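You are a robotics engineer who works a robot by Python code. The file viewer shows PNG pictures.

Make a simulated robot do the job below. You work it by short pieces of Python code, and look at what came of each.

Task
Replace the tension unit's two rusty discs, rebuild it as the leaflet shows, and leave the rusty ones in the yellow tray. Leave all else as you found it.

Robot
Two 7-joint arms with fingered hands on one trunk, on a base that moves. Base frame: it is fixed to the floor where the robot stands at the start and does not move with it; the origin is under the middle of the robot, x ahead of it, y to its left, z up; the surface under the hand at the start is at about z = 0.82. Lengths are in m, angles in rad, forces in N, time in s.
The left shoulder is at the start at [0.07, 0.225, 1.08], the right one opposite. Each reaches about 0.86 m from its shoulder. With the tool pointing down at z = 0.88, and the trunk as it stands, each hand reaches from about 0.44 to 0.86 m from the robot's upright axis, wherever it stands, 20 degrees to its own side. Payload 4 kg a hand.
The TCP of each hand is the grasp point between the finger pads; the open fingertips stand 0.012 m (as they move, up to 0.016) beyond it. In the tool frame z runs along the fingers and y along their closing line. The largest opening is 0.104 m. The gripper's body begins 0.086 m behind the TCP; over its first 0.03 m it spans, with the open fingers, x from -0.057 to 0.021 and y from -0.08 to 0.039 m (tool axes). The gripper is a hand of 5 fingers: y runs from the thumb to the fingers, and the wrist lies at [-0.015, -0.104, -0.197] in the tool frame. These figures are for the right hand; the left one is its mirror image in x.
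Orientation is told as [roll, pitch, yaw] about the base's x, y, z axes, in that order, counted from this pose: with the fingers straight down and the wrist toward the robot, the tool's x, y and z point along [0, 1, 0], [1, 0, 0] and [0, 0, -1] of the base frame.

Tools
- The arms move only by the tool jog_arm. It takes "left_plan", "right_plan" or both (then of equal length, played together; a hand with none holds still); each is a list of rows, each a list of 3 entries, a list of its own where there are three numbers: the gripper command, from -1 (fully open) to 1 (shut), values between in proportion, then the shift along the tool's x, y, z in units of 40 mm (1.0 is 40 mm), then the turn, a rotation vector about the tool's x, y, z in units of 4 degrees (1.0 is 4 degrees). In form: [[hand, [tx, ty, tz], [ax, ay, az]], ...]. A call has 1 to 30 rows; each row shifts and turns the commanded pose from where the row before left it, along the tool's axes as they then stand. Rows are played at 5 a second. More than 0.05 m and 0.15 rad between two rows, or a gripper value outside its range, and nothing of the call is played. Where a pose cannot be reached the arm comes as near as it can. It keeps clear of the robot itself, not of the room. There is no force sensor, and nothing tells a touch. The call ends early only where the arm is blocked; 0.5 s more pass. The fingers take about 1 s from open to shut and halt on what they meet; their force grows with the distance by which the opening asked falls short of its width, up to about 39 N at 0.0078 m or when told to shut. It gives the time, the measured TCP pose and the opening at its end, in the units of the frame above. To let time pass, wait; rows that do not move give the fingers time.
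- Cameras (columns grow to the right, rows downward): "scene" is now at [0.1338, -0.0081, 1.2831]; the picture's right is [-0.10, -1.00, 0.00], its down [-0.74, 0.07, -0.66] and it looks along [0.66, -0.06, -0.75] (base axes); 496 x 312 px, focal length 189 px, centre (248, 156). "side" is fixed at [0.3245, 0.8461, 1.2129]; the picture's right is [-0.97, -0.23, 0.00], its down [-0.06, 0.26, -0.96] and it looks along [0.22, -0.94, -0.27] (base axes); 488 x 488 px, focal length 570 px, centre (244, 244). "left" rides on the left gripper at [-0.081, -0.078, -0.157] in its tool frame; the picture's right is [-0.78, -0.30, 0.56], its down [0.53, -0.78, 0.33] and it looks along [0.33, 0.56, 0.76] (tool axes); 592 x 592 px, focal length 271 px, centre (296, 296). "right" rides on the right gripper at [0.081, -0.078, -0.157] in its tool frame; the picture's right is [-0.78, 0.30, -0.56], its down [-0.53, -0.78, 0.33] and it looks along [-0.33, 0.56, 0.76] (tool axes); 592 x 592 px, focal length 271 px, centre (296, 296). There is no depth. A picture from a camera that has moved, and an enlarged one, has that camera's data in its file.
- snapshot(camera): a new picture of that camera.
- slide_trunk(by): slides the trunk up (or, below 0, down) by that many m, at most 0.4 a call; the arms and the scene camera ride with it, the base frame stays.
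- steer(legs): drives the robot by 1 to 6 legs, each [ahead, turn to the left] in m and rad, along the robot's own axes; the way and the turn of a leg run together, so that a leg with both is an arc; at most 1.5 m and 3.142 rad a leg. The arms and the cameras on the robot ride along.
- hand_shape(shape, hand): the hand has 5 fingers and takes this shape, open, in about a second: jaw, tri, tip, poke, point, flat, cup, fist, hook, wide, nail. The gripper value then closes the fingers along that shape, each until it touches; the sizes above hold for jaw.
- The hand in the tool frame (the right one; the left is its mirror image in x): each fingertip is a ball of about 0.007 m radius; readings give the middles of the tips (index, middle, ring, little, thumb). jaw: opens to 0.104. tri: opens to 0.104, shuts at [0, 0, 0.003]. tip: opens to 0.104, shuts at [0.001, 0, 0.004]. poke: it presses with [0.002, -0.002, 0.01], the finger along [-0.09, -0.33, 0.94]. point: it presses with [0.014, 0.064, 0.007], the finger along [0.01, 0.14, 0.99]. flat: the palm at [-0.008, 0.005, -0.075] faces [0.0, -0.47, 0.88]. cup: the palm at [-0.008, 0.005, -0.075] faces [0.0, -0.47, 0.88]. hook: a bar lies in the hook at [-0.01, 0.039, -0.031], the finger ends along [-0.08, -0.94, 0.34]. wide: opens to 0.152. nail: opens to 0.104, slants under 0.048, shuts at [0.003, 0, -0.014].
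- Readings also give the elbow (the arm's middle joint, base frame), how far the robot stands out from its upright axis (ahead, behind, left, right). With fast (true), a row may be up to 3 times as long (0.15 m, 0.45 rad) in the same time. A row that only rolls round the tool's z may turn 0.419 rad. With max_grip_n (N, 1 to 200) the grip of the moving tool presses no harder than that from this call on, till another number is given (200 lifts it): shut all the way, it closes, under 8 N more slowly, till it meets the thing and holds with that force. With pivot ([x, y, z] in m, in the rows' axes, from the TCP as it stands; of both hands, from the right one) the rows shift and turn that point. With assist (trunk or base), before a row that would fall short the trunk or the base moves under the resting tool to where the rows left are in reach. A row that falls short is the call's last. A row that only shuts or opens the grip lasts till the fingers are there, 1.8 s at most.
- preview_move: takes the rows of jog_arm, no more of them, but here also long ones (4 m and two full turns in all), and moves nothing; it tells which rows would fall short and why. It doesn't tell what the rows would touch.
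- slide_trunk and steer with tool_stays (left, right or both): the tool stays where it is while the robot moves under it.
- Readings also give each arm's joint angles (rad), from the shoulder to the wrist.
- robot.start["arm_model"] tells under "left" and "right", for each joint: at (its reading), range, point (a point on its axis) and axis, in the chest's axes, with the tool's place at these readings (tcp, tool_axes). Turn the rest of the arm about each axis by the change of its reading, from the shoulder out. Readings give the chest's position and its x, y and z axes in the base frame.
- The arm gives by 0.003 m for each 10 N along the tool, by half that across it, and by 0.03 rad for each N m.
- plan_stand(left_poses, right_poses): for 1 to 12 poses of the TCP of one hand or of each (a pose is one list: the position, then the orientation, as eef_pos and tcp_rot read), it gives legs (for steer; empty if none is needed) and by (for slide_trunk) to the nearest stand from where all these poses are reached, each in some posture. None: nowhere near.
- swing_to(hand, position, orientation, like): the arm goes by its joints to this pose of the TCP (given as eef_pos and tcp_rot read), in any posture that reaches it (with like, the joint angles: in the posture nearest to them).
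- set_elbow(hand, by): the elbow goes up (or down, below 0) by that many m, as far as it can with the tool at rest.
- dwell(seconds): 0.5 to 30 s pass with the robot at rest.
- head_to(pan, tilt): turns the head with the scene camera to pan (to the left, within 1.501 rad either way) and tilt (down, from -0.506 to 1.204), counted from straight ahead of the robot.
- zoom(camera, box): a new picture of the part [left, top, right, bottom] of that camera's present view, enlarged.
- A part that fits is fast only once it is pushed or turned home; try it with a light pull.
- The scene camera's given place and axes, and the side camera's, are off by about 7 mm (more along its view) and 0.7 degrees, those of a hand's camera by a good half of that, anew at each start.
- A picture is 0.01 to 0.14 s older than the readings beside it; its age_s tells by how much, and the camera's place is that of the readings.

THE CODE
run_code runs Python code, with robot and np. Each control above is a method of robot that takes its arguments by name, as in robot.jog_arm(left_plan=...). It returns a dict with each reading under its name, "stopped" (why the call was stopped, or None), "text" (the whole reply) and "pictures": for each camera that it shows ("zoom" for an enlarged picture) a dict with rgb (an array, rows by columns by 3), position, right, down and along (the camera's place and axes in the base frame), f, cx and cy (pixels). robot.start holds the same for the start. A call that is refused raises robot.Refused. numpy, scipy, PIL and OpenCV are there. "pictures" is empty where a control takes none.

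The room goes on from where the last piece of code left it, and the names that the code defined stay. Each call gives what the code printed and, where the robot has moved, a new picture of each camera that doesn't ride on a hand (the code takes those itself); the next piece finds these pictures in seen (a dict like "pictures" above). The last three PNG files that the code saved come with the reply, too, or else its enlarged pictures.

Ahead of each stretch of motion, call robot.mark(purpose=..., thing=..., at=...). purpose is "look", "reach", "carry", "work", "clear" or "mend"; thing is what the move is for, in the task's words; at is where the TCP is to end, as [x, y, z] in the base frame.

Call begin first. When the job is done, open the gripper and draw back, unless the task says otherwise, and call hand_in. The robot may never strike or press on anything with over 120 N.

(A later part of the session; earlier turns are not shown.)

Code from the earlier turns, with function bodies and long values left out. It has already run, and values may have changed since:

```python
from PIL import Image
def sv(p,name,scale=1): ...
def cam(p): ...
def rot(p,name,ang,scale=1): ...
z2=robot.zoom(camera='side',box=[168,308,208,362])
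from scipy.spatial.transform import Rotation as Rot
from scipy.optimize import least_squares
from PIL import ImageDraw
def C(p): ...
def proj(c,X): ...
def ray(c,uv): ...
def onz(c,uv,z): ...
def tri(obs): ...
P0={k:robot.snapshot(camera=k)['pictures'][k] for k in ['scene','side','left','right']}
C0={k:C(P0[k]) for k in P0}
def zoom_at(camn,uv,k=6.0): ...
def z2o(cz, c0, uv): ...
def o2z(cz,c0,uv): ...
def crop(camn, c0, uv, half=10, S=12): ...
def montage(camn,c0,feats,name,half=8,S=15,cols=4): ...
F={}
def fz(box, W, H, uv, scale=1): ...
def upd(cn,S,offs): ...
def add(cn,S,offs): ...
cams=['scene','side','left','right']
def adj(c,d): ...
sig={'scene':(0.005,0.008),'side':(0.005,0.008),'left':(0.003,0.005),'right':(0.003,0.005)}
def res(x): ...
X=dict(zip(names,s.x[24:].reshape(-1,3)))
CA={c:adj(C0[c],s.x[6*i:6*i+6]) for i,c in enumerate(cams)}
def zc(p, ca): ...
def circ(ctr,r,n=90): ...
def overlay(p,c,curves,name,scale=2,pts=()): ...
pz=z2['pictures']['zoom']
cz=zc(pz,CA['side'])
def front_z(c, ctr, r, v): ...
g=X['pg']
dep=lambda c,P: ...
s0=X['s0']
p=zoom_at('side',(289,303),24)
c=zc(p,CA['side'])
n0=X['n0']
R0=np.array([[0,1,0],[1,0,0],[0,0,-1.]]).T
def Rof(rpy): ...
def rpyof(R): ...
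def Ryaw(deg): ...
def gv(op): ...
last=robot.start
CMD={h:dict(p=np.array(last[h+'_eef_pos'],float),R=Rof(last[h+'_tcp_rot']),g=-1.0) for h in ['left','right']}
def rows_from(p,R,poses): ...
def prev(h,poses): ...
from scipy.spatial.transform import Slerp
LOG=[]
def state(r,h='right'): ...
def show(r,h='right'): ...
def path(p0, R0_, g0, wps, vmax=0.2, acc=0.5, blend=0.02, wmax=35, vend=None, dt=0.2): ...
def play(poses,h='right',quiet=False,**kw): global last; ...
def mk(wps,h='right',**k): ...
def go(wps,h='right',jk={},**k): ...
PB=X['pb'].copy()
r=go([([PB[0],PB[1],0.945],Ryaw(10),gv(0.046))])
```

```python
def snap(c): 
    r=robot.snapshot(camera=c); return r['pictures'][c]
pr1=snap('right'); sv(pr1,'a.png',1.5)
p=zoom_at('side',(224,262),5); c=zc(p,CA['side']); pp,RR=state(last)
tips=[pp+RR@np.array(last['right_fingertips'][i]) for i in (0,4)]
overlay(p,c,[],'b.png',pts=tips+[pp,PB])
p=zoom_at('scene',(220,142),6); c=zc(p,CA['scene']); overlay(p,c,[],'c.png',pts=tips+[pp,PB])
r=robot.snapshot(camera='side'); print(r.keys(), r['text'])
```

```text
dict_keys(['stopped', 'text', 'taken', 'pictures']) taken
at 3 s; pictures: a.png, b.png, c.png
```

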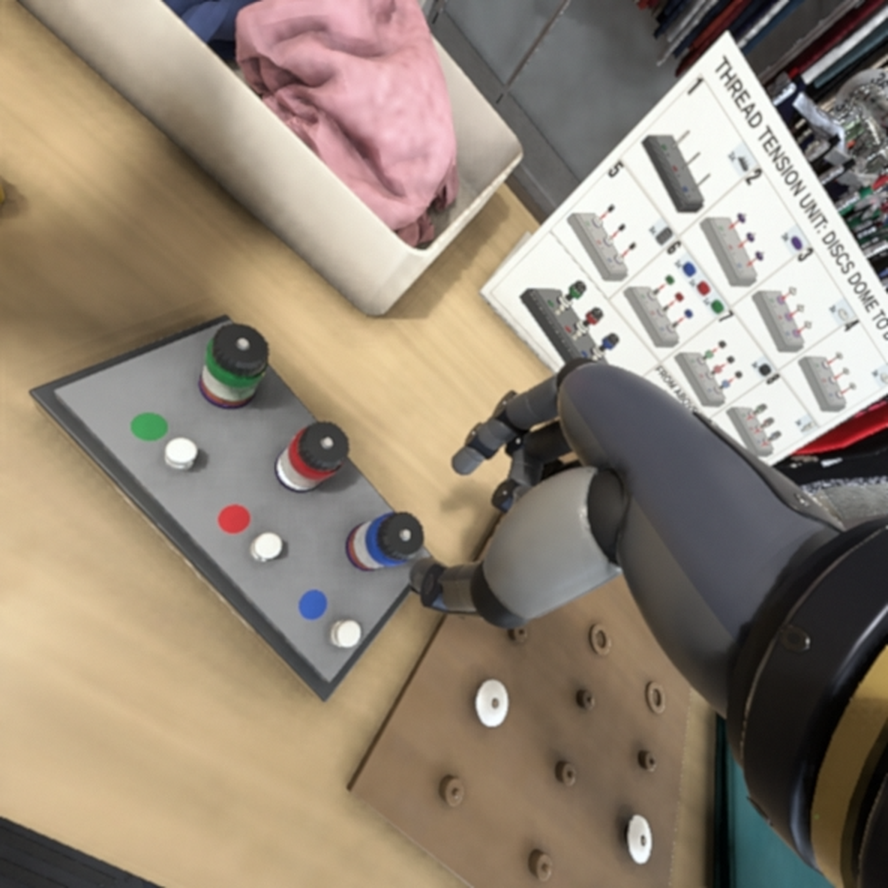

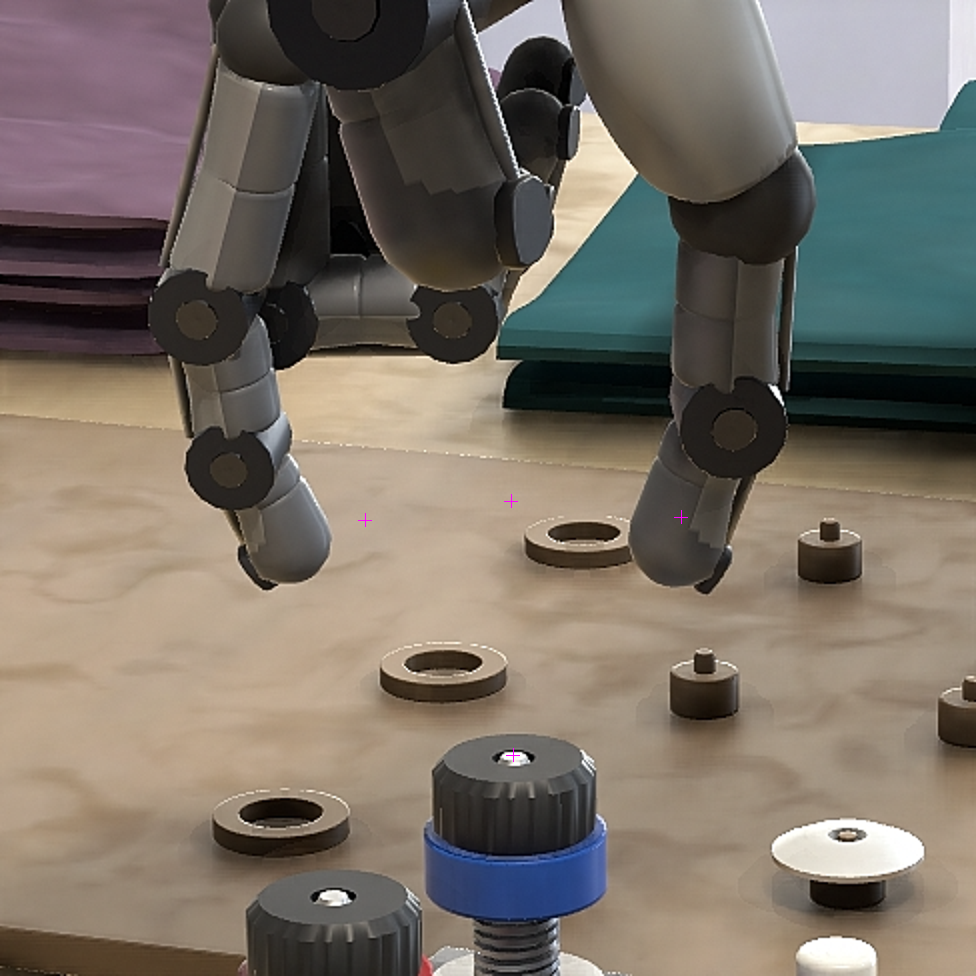

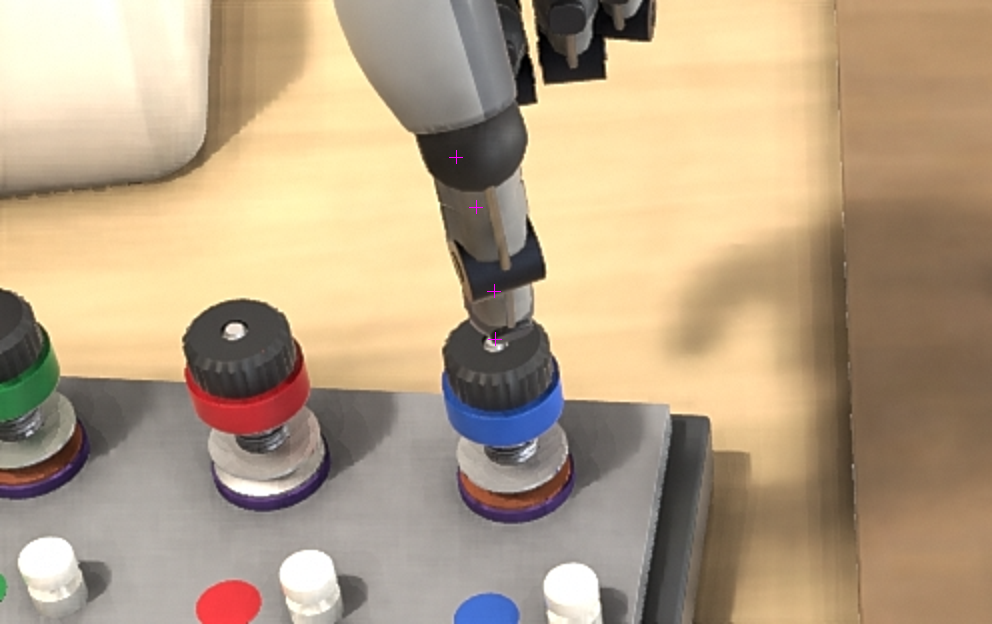

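```python
last=robot.dwell(seconds=0.5); show(last); print(last['right_fingertips'])
def mount(c0,ca): # correction in the camera's own frame
    return dict(t=c0['R']@(ca['pos']-c0['pos']),Q=ca['R']@c0['R'].T)
MT={k:mount(C0[k],CA[k]) for k in cams}
def fix(p,cn):
    c=C(p) if 'rgb' in p else dict(p); m=MT[cn]
    u,_,vt=np.linalg.svd(c['R']); R=u@vt
    c['pos']=c['pos']+R.T@m['t']; c['R']=m['Q']@R; return c
pr1=snap('right'); c1=fix(pr1,'right')
f1={k:proj(c1,X[k]) for k in ['pg','pr','pb','dg','dr','db','uNL','uNR','s0','s2','n0','n1','m1','u1','r0','r1','bNL','lBL']}
f1['ti']=np.array([466,461])/1.5; f1['tt']=np.array([427,574])/1.5
montage('right',C(pr1),f1,'a.png',half=15,S=8,cols=5)
fs={'ti':np.array([224+(289-488)/10,262+(541-488)/10]),'tt':np.array([224+(672-488)/10,262+(543-488)/10])}
montage('side',C0['side'],fs,'b.png',half=10,S=24,cols=2)
```

```text
t=3.3 stop=None right p=[0.5383 0.0257 0.9453] rpy=[ 0.11 -0.11  9.85] open=0.0448 dp(mm)=[-0.  -0.7  0.3] dR(deg)=[ 0.13 -0.09 -0.15]
   tips [-0.0006, 0.0307, 0.004] [-0.0002, -0.0299, 0.0025] q [1.525, 0.304, -1.328, 1.789, 0.955, -1.602, 1.225] elbow [0.3926, -0.3052, 1.0679] chest [-0.0007, -0.0005, 1.0803]
[[-0.0006, 0.0307, 0.004], [-0.009, -0.0037, -0.0471], [-0.025, -0.0069, -0.0555], [-0.0369, -0.0082, -0.0626], [-0.0002, -0.0299, 0.0025]]
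at 3 s; pictures: scene, side, a.png, b.png
```

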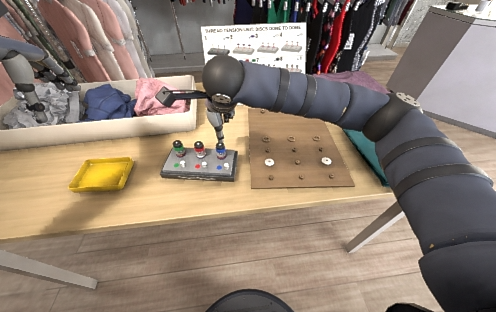

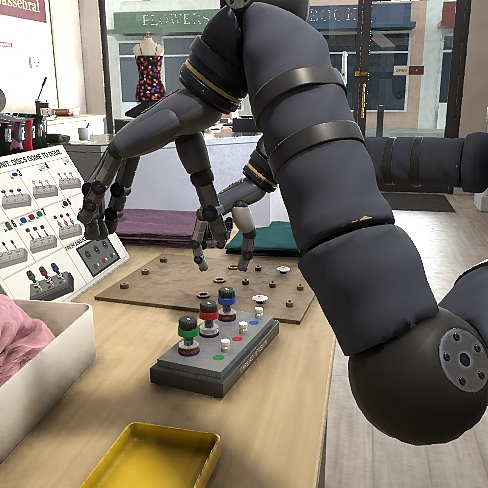

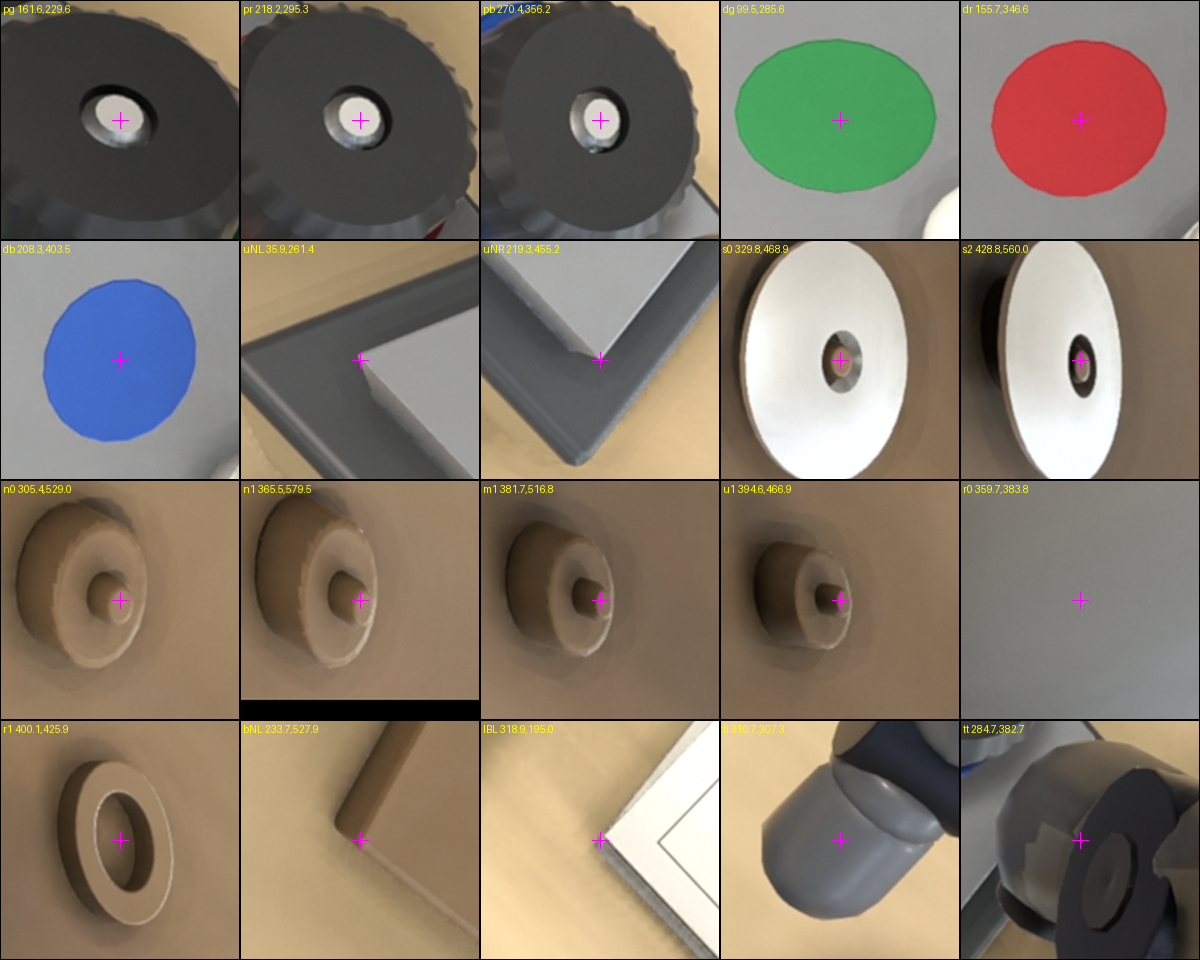

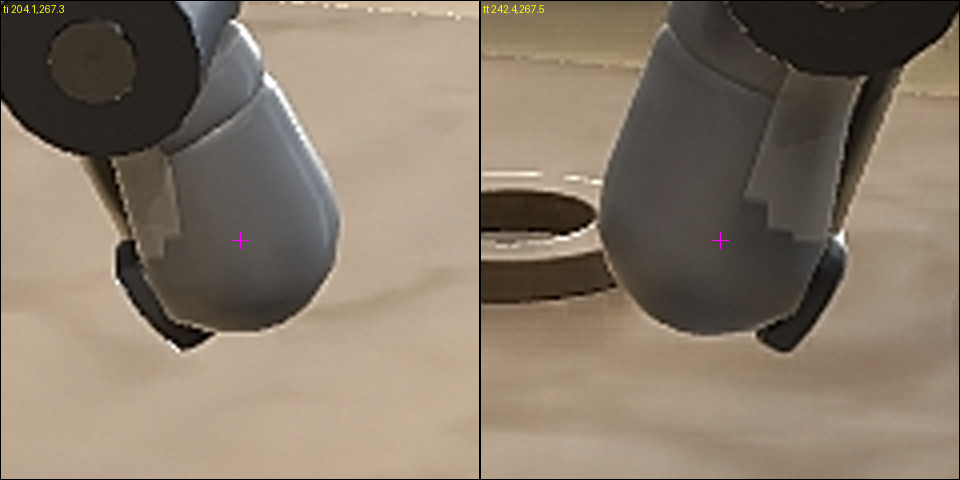

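```python
o1=dict(pg=(0,-6),pr=(0,-4),pb=(2,-1),dg=(-5,-4),dr=(-1,-1),db=(0,0),uNL=(-2,-6),uNR=(0,0),s0=(1,2),s2=(2,6),n0=(1,6),n1=(3,8),m1=(4,3),u1=(3,1),r1=(4,1),lBL=(2,-2))
f1o={k:f1[k]+np.array(o)/8 for k,o in o1.items()}
def C_(p):
    c=C(p);u,_,vt=np.linalg.svd(c['R']);c['R']=u@vt;return c
VIEWS=[dict(cam=c,c=C_(P0[c]),obs=dict(F[c])) for c in cams]+[dict(cam='right',c=C_(pr1),obs=f1o)]
pp,RR=state(last)
TIPS={'ti1':(pp+RR@np.array([0,0.0303,0.0035]),0.0005),'tt1':(pp+RR@np.array([0,-0.0302,0.0022]),0.0005)}
VIEWS[1]['obs'].update(ti1=fs['ti']+np.array([-8,-16])/24,tt1=fs['tt']+np.array([-4,-22])/24)
VIEWS[4]['obs'].update(ti1=f1['ti']+np.array([-2,3])/8,tt1=f1['tt']+np.array([7,-3])/8)
WT={'ti1':0.4,'tt1':0.6}
def applym(c,d):
    return dict(c,pos=c['pos']+c['R'].T@d[:3],R=Rot.from_rotvec(d[3:6]).as_matrix()@c['R'])
MD={c:np.r_[MT[c]['t'],Rot.from_matrix(MT[c]['Q']).as_rotvec()] for c in cams}
def BA(verbose=True):
    global X,MD,MT,VD
    nm=sorted({k for v in VIEWS for k in v['obs'] if k in X or k in TIPS}); nv=len(VIEWS)
    def un(x): return x[:24].reshape(4,6),x[24:24+6*nv].reshape(nv,6),dict(zip(nm,x[24+6*nv:].reshape(-1,3)))
    def vc(v,m,dv): return applym(adj(v['c'],dv),m[cams.index(v['cam'])])
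    def res(x):
        m,dv,XX=un(x); r=[]
        for v,d in zip(VIEWS,dv):
            cc=vc(v,m,d); ks=[k for k in v['obs'] if k in XX]
            e=(proj(cc,np.array([XX[k] for k in ks]))-np.array([v['obs'][k] for k in ks]))/np.array([WT.get(k,0.15) for k in ks])[:,None]
            r.append(e.ravel())
            s_=(0.00002,0.00005) if v['cam']=='side' else (0.0003,0.0012)
            r.append(np.r_[d[:3]/s_[0],d[3:]/s_[1]])
        for i,c in enumerate(cams): r.append(np.r_[m[i,:3]/sig[c][0],m[i,3:]/sig[c][1]])
        for k,(P,s_) in TIPS.items(): r.append((XX[k]-P)/s_)
        for grp in [['pg','pr','pb'],['dg','dr','db'],['s0','s2','n0','n1','n2','m1','u0','u1','u2'],['r0','r1','r2'],['f0','f2'],['bFL','bNL','bNR','bFR'],['uNL','uNR','uFR']]:
            z=np.array([XX[k][2] for k in grp]); r.append((z-z.mean())/0.0001)
        r.append([(np.linalg.norm(XX['n0']-XX['n2'])-0.18)/0.0001,(np.linalg.norm(XX['bFL']-XX['bNL'])-0.4)/0.0003])
        return np.concatenate(r)
    x0=np.r_[np.concatenate([MD[c] for c in cams]),np.zeros(6*nv),np.concatenate([X[k] if k in X else TIPS[k][0] for k in nm])]
    s=least_squares(res,x0,loss='soft_l1',x_scale=0.001)
    m,dv,XX=un(s.x); X.update({k:XX[k] for k in nm if k not in TIPS}); MD={c:m[i] for i,c in enumerate(cams)}; VD=dv
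    MT={c:dict(t=MD[c][:3],Q=Rot.from_rotvec(MD[c][3:]).as_matrix()) for c in cams}
    cov=np.linalg.inv(s.jac.T@s.jac); sd=np.sqrt(np.diag(cov))
    print('cost',s.cost,len(s.fun)); 
    if verbose:
        print(np.round(m*1000,1)); print(np.round(dv*1000,1))
        for k in ['pb','pg','db','s0','s2','u0','u1','r0','r1','bNL']: print(k,np.round(X[k],4),np.round(sd[24+6*nv+3*nm.index(k):][:3]*1000,2))
        for k in TIPS: print(k,np.round((XX[k]-TIPS[k][0])*1000,2))
BA()
```

```text
cost 19.560832074693522 283
[[  7.   -2.5  -4.3 -12.   -2.9 -10.8]
 [  7.1  -3.5  -1.9  -1.4  -4.2  -7. ]
 [  1.6   2.3  -5.8  -4.4   0.8  -0.5]
 [ -3.9   3.5  -0.9   1.5  -0.3   5.7]]
[[-0.  -0.   0.   0.  -0.2 -0.1]
 [-0.  -0.   0.  -0.  -0.  -0. ]
 [-0.  -0.   0.  -0.  -0.2 -0.1]
 [-0.1 -0.   0.2 -0.4 -0.  -0.4]
 [ 0.   0.  -0.2  0.2  0.2  0.6]]
pb [0.5334 0.0256 0.9056] [0.59 0.56 0.77]
pg [0.556  0.1518 0.9056] [0.68 0.59 0.77]
db [0.488  0.0337 0.8555] [0.59 0.57 0.78]
s0 [ 0.5086 -0.1208  0.8394] [0.7 0.6 0.8]
s2 [ 0.4933 -0.3005  0.8394] [1.01 0.78 0.81]
u0 [ 0.5644 -0.1257  0.8394] [0.74 0.63 0.81]
u1 [ 0.5568 -0.2152  0.8394] [0.85 0.66 0.8 ]
r0 [ 0.6205 -0.1304  0.8311] [0.75 0.68 0.82]
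r1 [ 0.6128 -0.2203  0.8311] [0.88 0.72 0.83]
bNL [ 0.4263 -0.0538  0.8272] [0.65 0.63 0.8 ]
ti1 [ 0.38 -0.02  0.13]
tt1 [-0.07  0.04 -0.19]
at 3 s; pictures: none, as the robot has not moved
```

```python
for h in ['left','right']:
    Re=R0@Rof(robot.start[h+'_tcp_rot']).T; p0=np.array(robot.start[h+'_eef_pos'])
    CMD[h]['R']=Re@CMD[h]['R']; CMD[h]['p']=p0+Re@(CMD[h]['p']-p0)
CMD['right']['p']+=np.array([0,-0.0004,0.0001])
show(last)
PB=X['pb'].copy();PG=X['pg'].copy(); ZT=PB[2]
robot.mark(purpose='reach',thing="blue post's knob",at=[float(PB[0]),float(PB[1]),float(ZT-0.002)])
r=go([([PB[0],PB[1],0.930],Ryaw(10)),([PB[0],PB[1],ZT-0.002],)],vmax=0.08,acc=0.25)
def tipsW(r=None,h='right'):
    r=r or last; pp,RR=state(r,h); return [pp+RR@np.array(r[h+'_fingertips'][i]) for i in (0,4)]
def look(cn,P,name,k=6,curves=(),pts=(),scale=2):
    c0=fix(snap(cn),cn); p=zoom_at(cn,proj(c0,P),k); c=fix(p,cn); overlay(p,c,curves,name,scale=scale,pts=pts); return p,c
look('side',PB+[0,0,-.005],'a.png',8,pts=tipsW()+[PB])
_=look('right',PB,'b.png',4,pts=tipsW()+[PB],scale=1.6)
```

```text
t=3.3 stop=None right p=[0.5383 0.0257 0.9453] rpy=[ 0.11 -0.11  9.85] open=0.0448 dp(mm)=[-0.2 -0.4  0. ] dR(deg)=[ 0.08 -0.09 -0.09]
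   tips [-0.0006, 0.0307, 0.004] [-0.0002, -0.0299, 0.0025] q [1.525, 0.304, -1.328, 1.789, 0.955, -1.602, 1.225] elbow [0.3926, -0.3052, 1.0679] chest [-0.0007, -0.0005, 1.0803]
t=4.6 stop=None right p=[0.5341 0.0254 0.9043] rpy=[ 0.11 -0.11  9.85] open=0.0452 dp(mm)=[ 0.7 -0.2  0.7] dR(deg)=[ 0.13 -0.09 -0.15]
   tips [-0.0006, 0.0307, 0.004] [0.0, -0.0309, 0.0024] q [1.452, 0.318, -1.375, 1.826, 0.874, -1.566, 1.264] elbow [0.3884, -0.3086, 1.0454] chest [-0.0007, -0.0005, 1.0803]
at 5 s; pictures: scene, side, a.png, b.png
```

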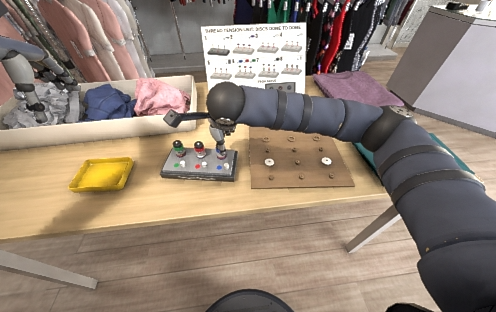

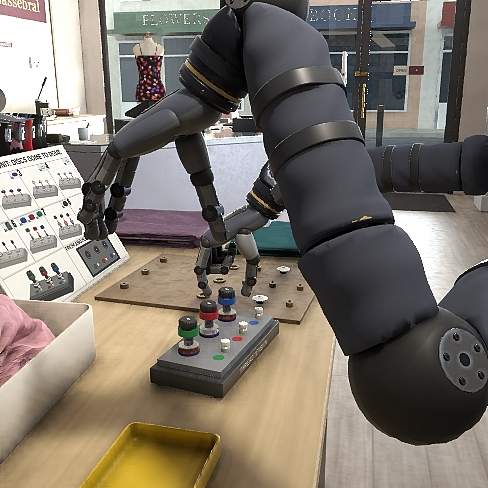

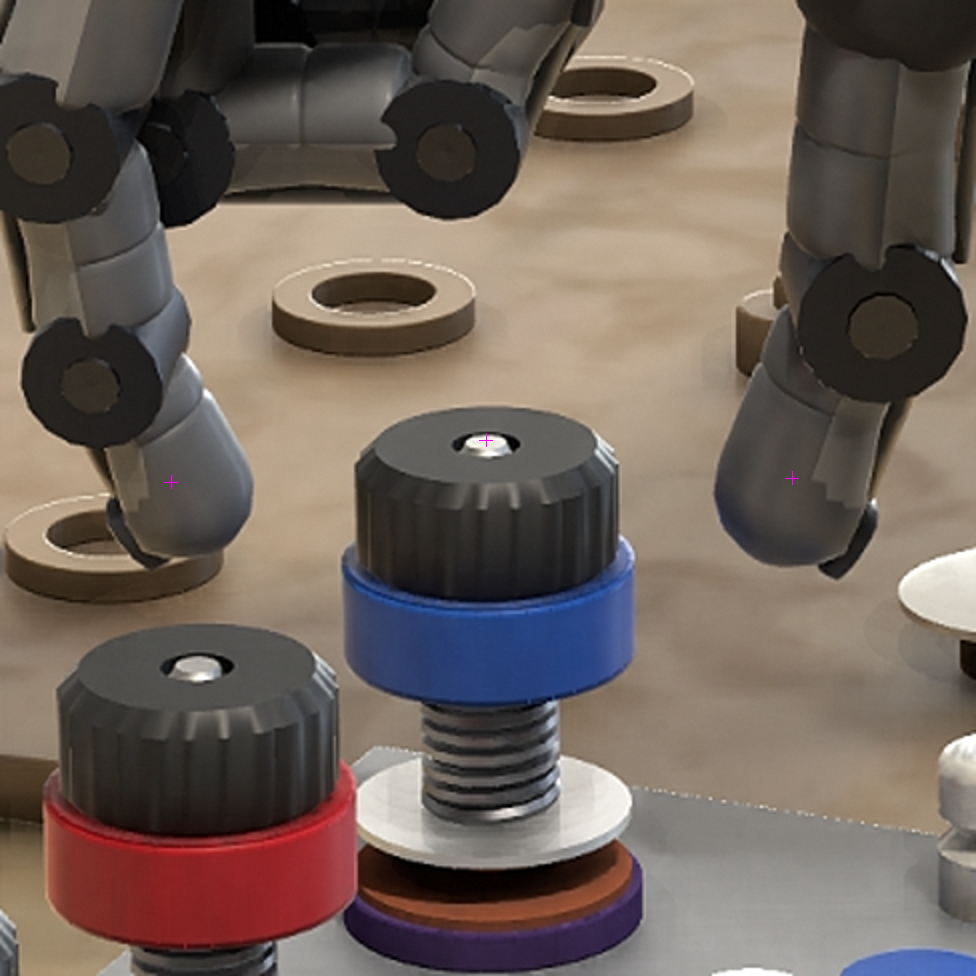

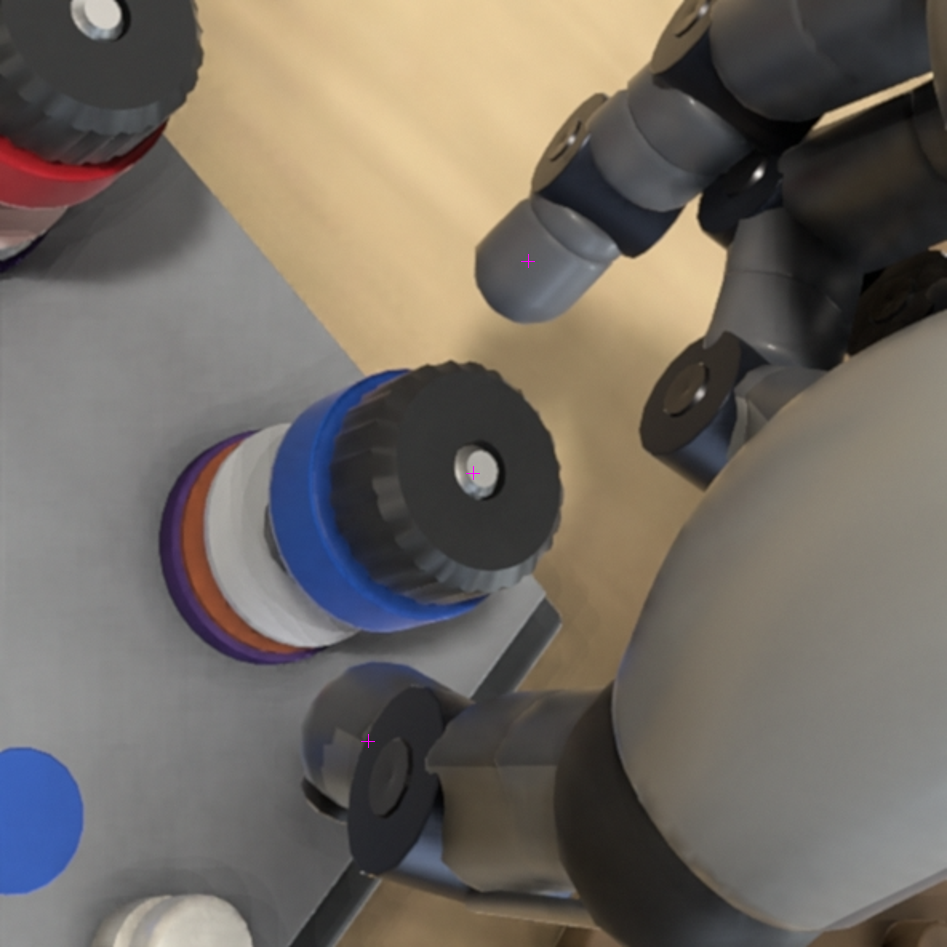

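```python
def grip(g,h='right',n=1,**kw):
    return play([(CMD[h]['p'],CMD[h]['R'],g)]*n,h,**kw)
robot.mark(purpose='work',thing="blue post's knob",at=[float(PB[0]),float(PB[1]),float(ZT-0.001)])
r=grip(1.0,max_grip_n=12)
pa,ca=look('side',PB+[0,0,-.015],'a.png',8,pts=tipsW()+[PB])
r=go([(CMD['right']['p']+[0,0,0.001],Ryaw(35))],wmax=30)
pb_,cb=look('side',PB+[0,0,-.015],'b.png',8,pts=tipsW()+[PB])
_=look('right',PB,'c.png',4,pts=tipsW()+[PB],scale=1.6)
```

```text
t=6.5 stop=None right p=[0.5342 0.0252 0.9039] rpy=[ 0.11 -0.11  9.85] open=0.0213 dp(mm)=[ 0.8 -0.4  0.3] dR(deg)=[ 0.13 -0.09 -0.15]
   tips [0.0004, 0.0144, 0.003] [-0.0001, -0.0149, 0.0016] q [1.45, 0.319, -1.375, 1.827, 0.874, -1.564, 1.264] elbow [0.3868, -0.3108, 1.0455] chest [-0.0004, -0.0004, 1.0803]
t=8.5 stop=None right p=[0.5345 0.0254 0.9043] rpy=[ 0.23  0.11 35.12] open=0.0198 dp(mm)=[ 1.1 -0.2 -0.3] dR(deg)=[0.12 0.23 0.12]
   tips [0.0002, 0.0152, 0.0022] [-0.0001, -0.0149, 0.0016] q [1.452, 0.419, -1.351, 1.81, 1.059, -1.292, 0.782] elbow [0.3783, -0.3407, 1.0433] chest [0.0005, 0.0015, 1.077]
at 9 s; pictures: scene, side, a.png, b.png, c.png
```

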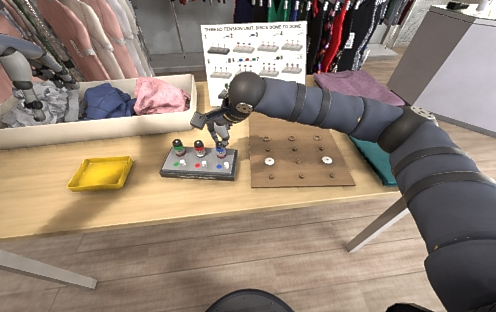

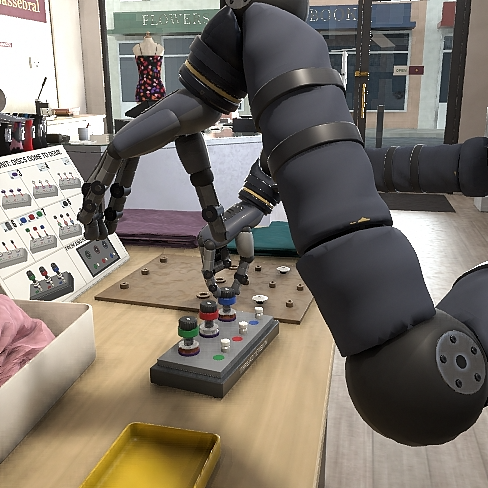

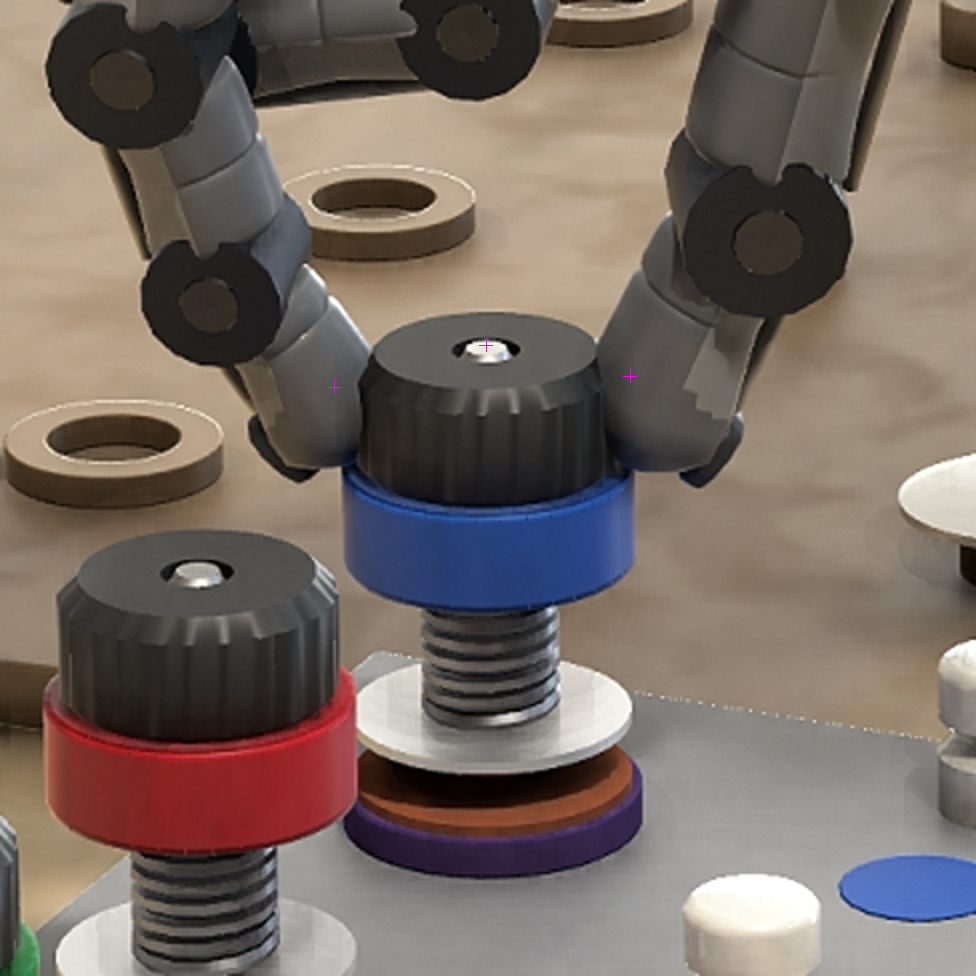

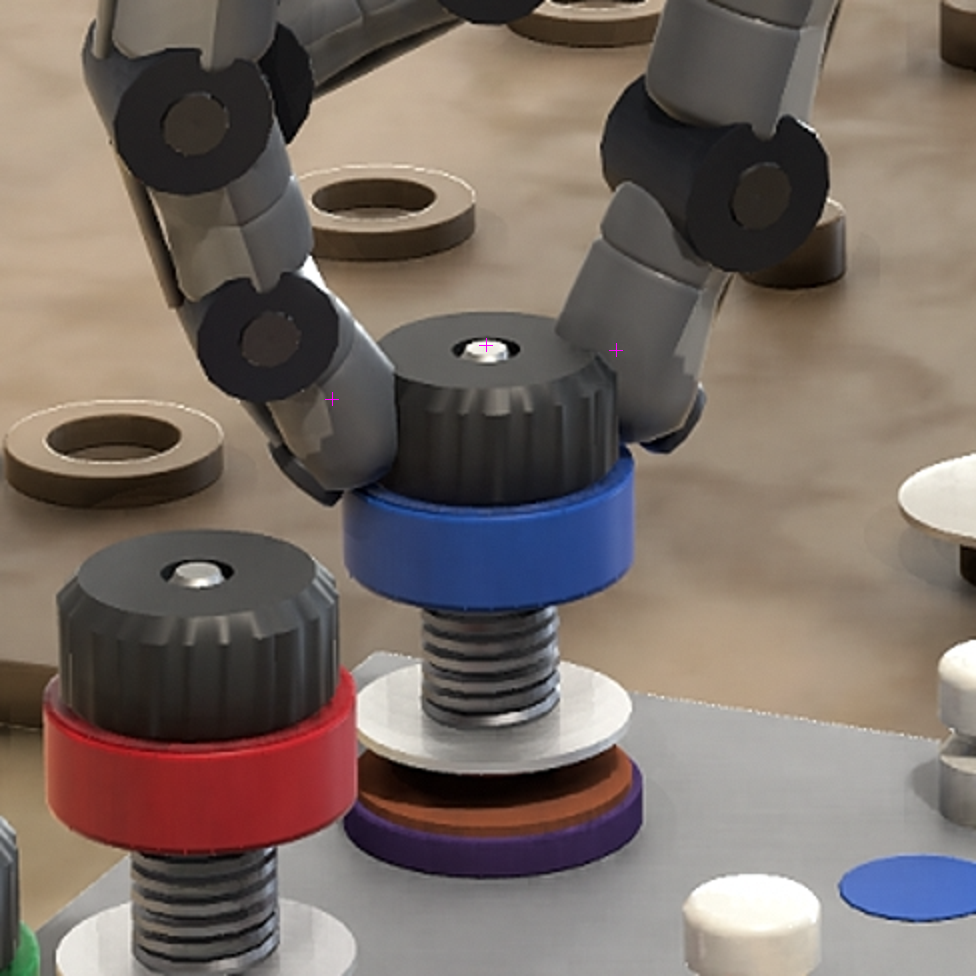

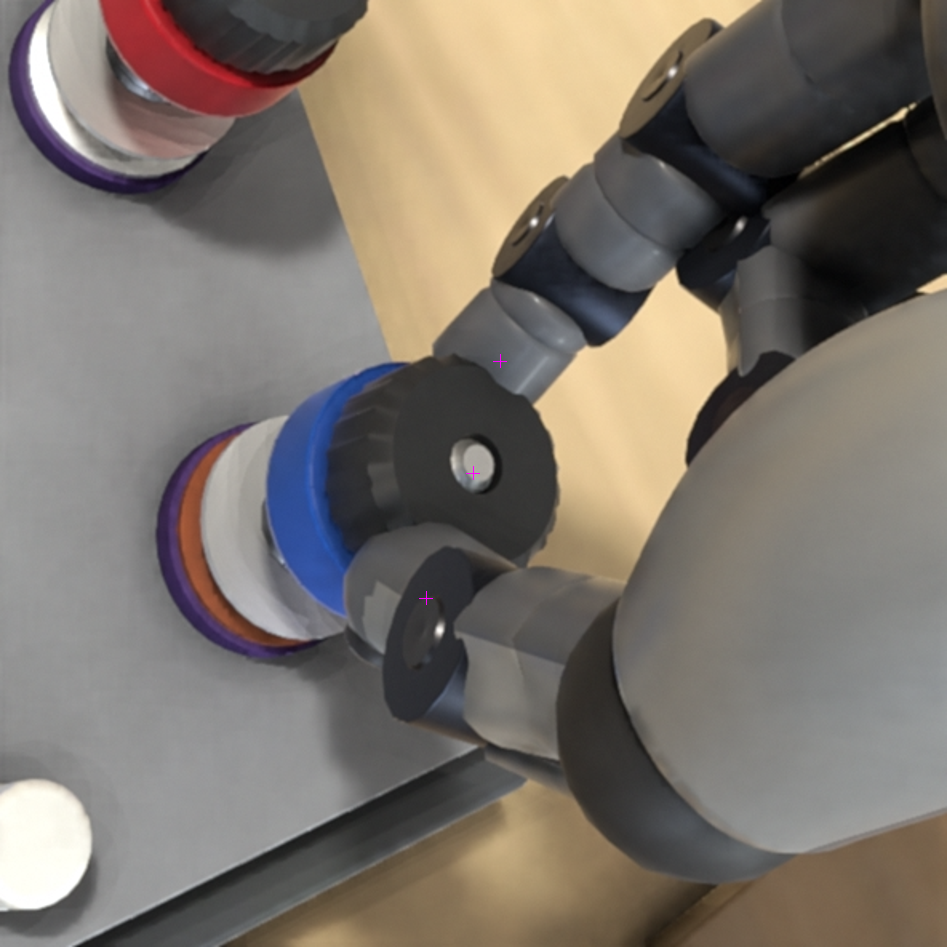

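```python
A=np.asarray(pa['rgb']).astype(float);Bm=np.asarray(pb_['rgb']).astype(float)
def edge(I,x0,x1,y0,y1,ch=None):
    g=I[y0:y1,x0:x1].mean(1); g=g.mean(1) if ch is None else g[:,ch]
    d=np.abs(np.diff(g)); k=d.argmax(); s=slice(max(k-2,0),k+3); return y0+1+(d[s]*np.arange(len(d))[s]).sum()/d[s].sum()
for nm,b in dict(knobtop=(238,250,150,164),post=(240,246,166,175),capbot=(236,252,298,310),felt=(238,252,430,445),redknob=(92,106,258,272)).items():
    print(nm,round(edge(A,*b),2),round(edge(Bm,*b),2))
im=Image.new('RGB',(1200,600))
for i,I in enumerate([A,Bm]): im.paste(Image.fromarray(I[145:265,185:305].astype(np.uint8)).resize((600,600),Image.BICUBIC),(600*i,0))
im.save('a.png')
```

```text
knobtop 156.0 156.03
post 170.52 170.53
capbot 304.32 304.19
felt 439.82 439.84
redknob 265.12 265.19
at 9 s; pictures: a.png
```

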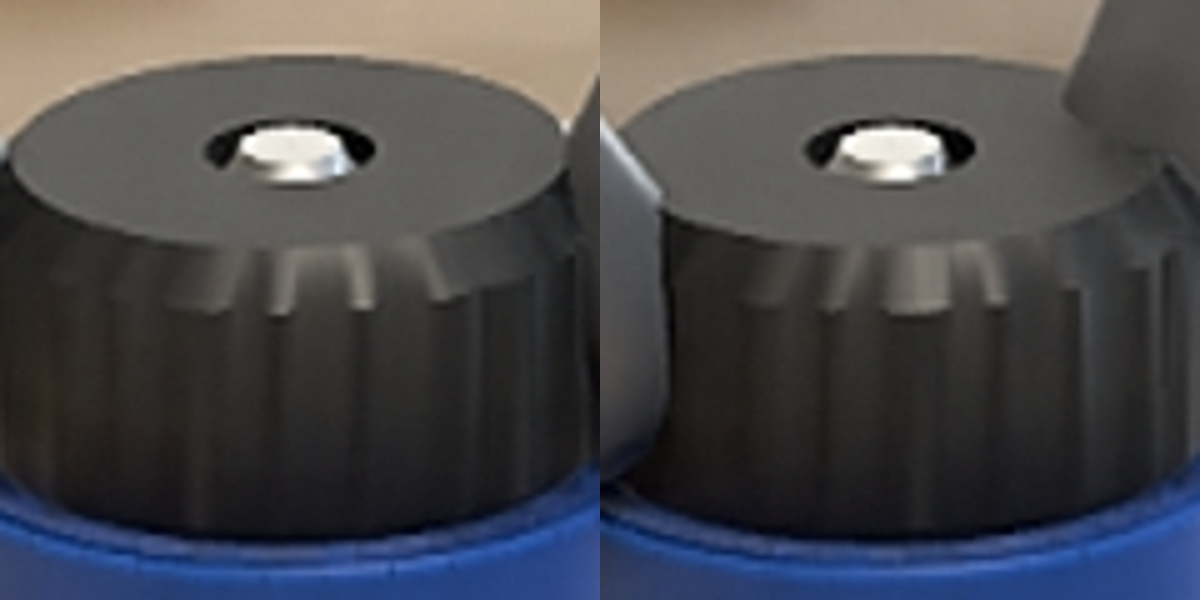

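```python
r=go([(CMD['right']['p']+[0,0,0.004],)],vmax=0.008,acc=0.05)
pc,cc=look('side',PB+[0,0,-.015],'a.png',8,pts=[PB])
Cm=np.asarray(pc['rgb']).astype(float)
for nm,b in dict(knobtop=(238,250,125,164),capbot=(236,252,285,310),felt=(238,252,420,445),redknob=(92,106,250,272)).items():
    print(nm,round(edge(A,*b),2),round(edge(Cm,*b),2))
```

```text
t=9.8 stop=None right p=[0.5343 0.0263 0.9046] rpy=[ 0.17  0.17 34.95] open=0.0178 dp(mm)=[ 0.9  0.7 -4. ] dR(deg)=[ 0.04  0.24 -0.05]
   tips [0.0015, 0.0141, 0.0044] [0.0002, -0.0161, 0.0016] q [1.454, 0.415, -1.347, 1.806, 1.065, -1.297, 0.782] elbow [0.3792, -0.3396, 1.0483] chest [0.0013, 0.0, 1.0759]
knobtop 156.0 156.03
capbot 304.32 307.43
felt 439.82 439.84
redknob 265.12 265.12
at 10 s; pictures: scene, side, a.png
```

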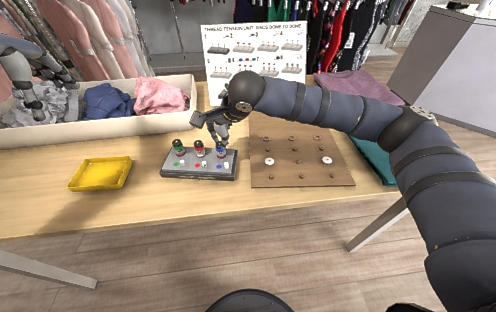

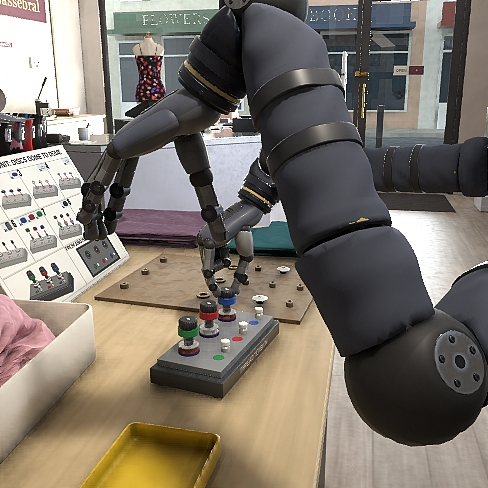

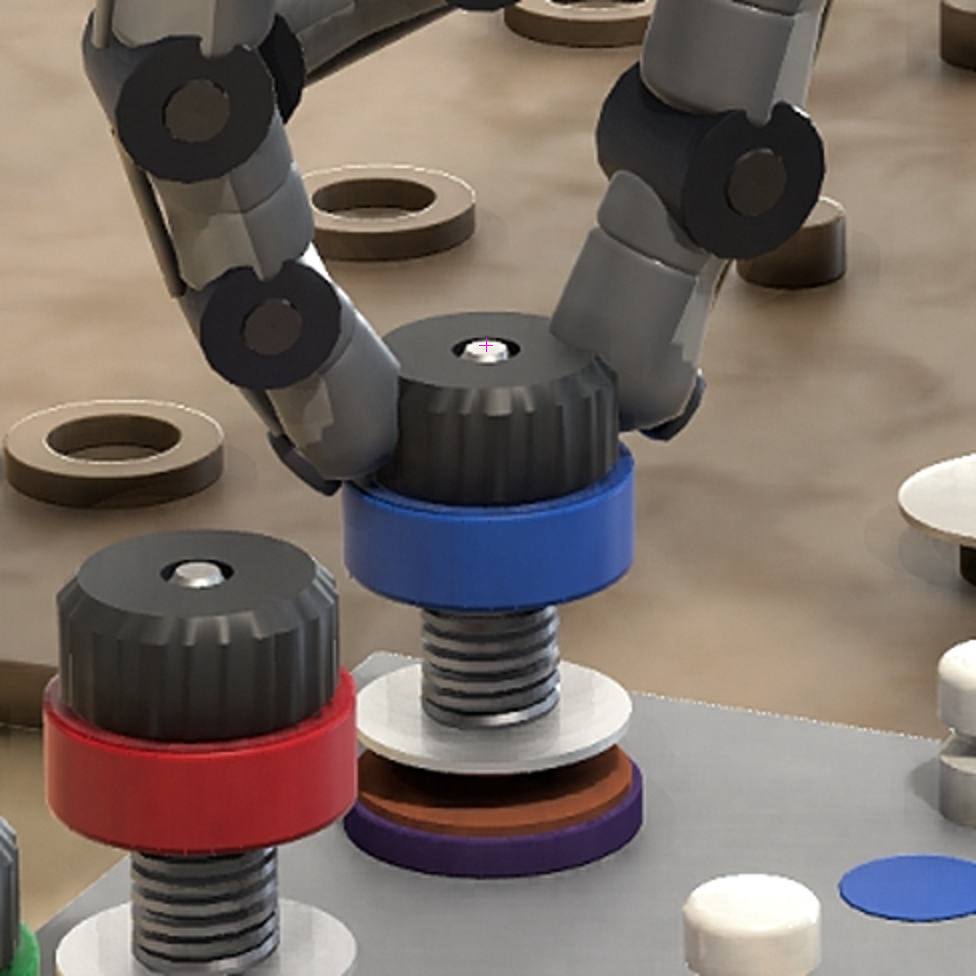

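```python
def arc(I,x0,x1,y0,y1,lo,hi):
    g=I[y0:y1,x0:x1,0]; top=g[:2].mean(0); bot=g[-2:].mean(0)
    return y0+((g-bot)/(top-bot)).sum(0)
for nm,I in dict(A=A,B=Bm,C=Cm).items():
    e=arc(I,212,272,151,167,0,0); e2=arc(I,62,135,260,278,0,0)
    print(nm,e.mean().round(3),e[:30].mean().round(3),e[30:].mean().round(3),'red',e2.mean().round(3))
d=np.clip(128+3*(Cm-A),0,255).astype(np.uint8); Image.fromarray(d).resize((976,976),Image.BICUBIC).save('a.png')
z=robot.zoom(camera='scene',box=[203,25,305,110])['pictures']['zoom']; sv(z,'b.png',2.5)
```

```text
A 157.067 157.467 156.667 red 266.736
B 156.819 157.256 156.381 red 267.614
code20:4: RuntimeWarning: divide by zero encountered in divide
  return y0+((g-bot)/(top-bot)).sum(0)
numpy/_core/_methods.py:51: RuntimeWarning: invalid value encountered in reduce
  return umr_sum(a, axis, dtype, out, keepdims, initial, where)
C 156.887 157.332 156.441 red nan
at 10 s; pictures: a.png, b.png
```

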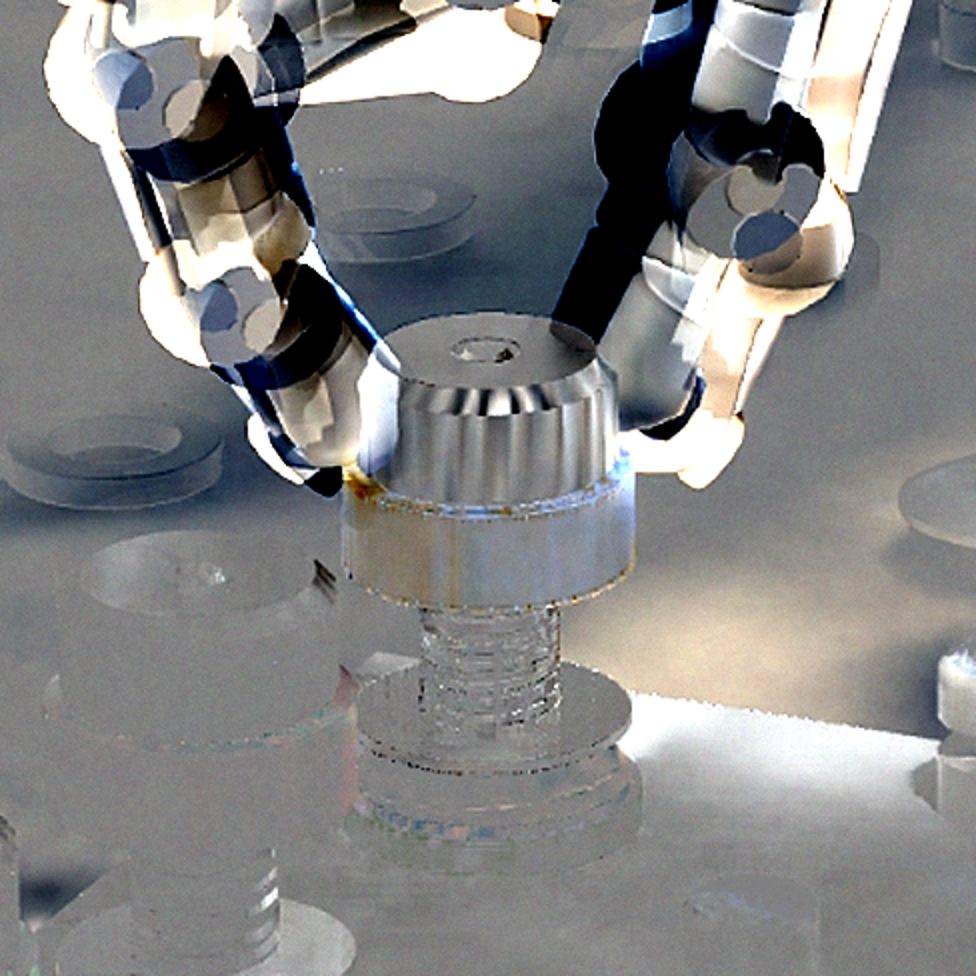

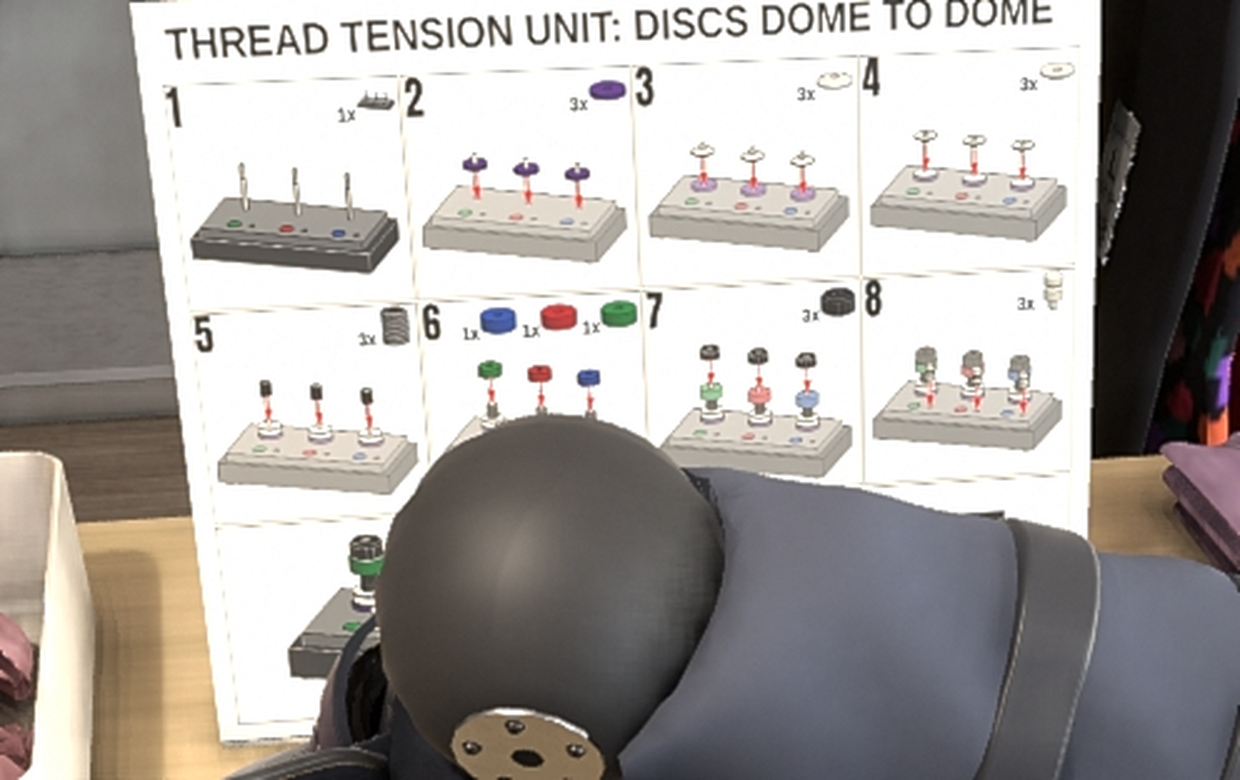

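```python
robot.mark(purpose='work',thing="blue post's knob",at=[float(PB[0]),float(PB[1]),float(ZT-0.001)])
p0=np.array([PB[0],PB[1],ZT-0.0012])
r=go([(p0,Ryaw(45)),(p0+[0,0,0.0003],Ryaw(135))],wmax=50)
pd,cd=look('side',PB+[0,0,-.015],'a.png',8,pts=[PB])
_=look('right',PB,'b.png',4,pts=[PB],scale=1.6)
```

```text
t=12.5 stop=None right p=[0.5329 0.0276 0.9049] rpy=[-6.0000e-02 -4.0000e-01  1.3516e+02] open=0.0169 dp(mm)=[-0.5  2.   0.2] dR(deg)=[0.32 0.24 0.16]
   tips [0.0012, 0.0152, 0.0048] [-0.0011, -0.0156, 0.0022] q [1.443, 0.127, -1.22, 1.007, 1.941, -1.714, -1.412] elbow [0.4002, -0.2494, 1.0443] chest [0.0007, 0.0009, 1.0775]
at 13 s; pictures: scene, side, a.png, b.png
```

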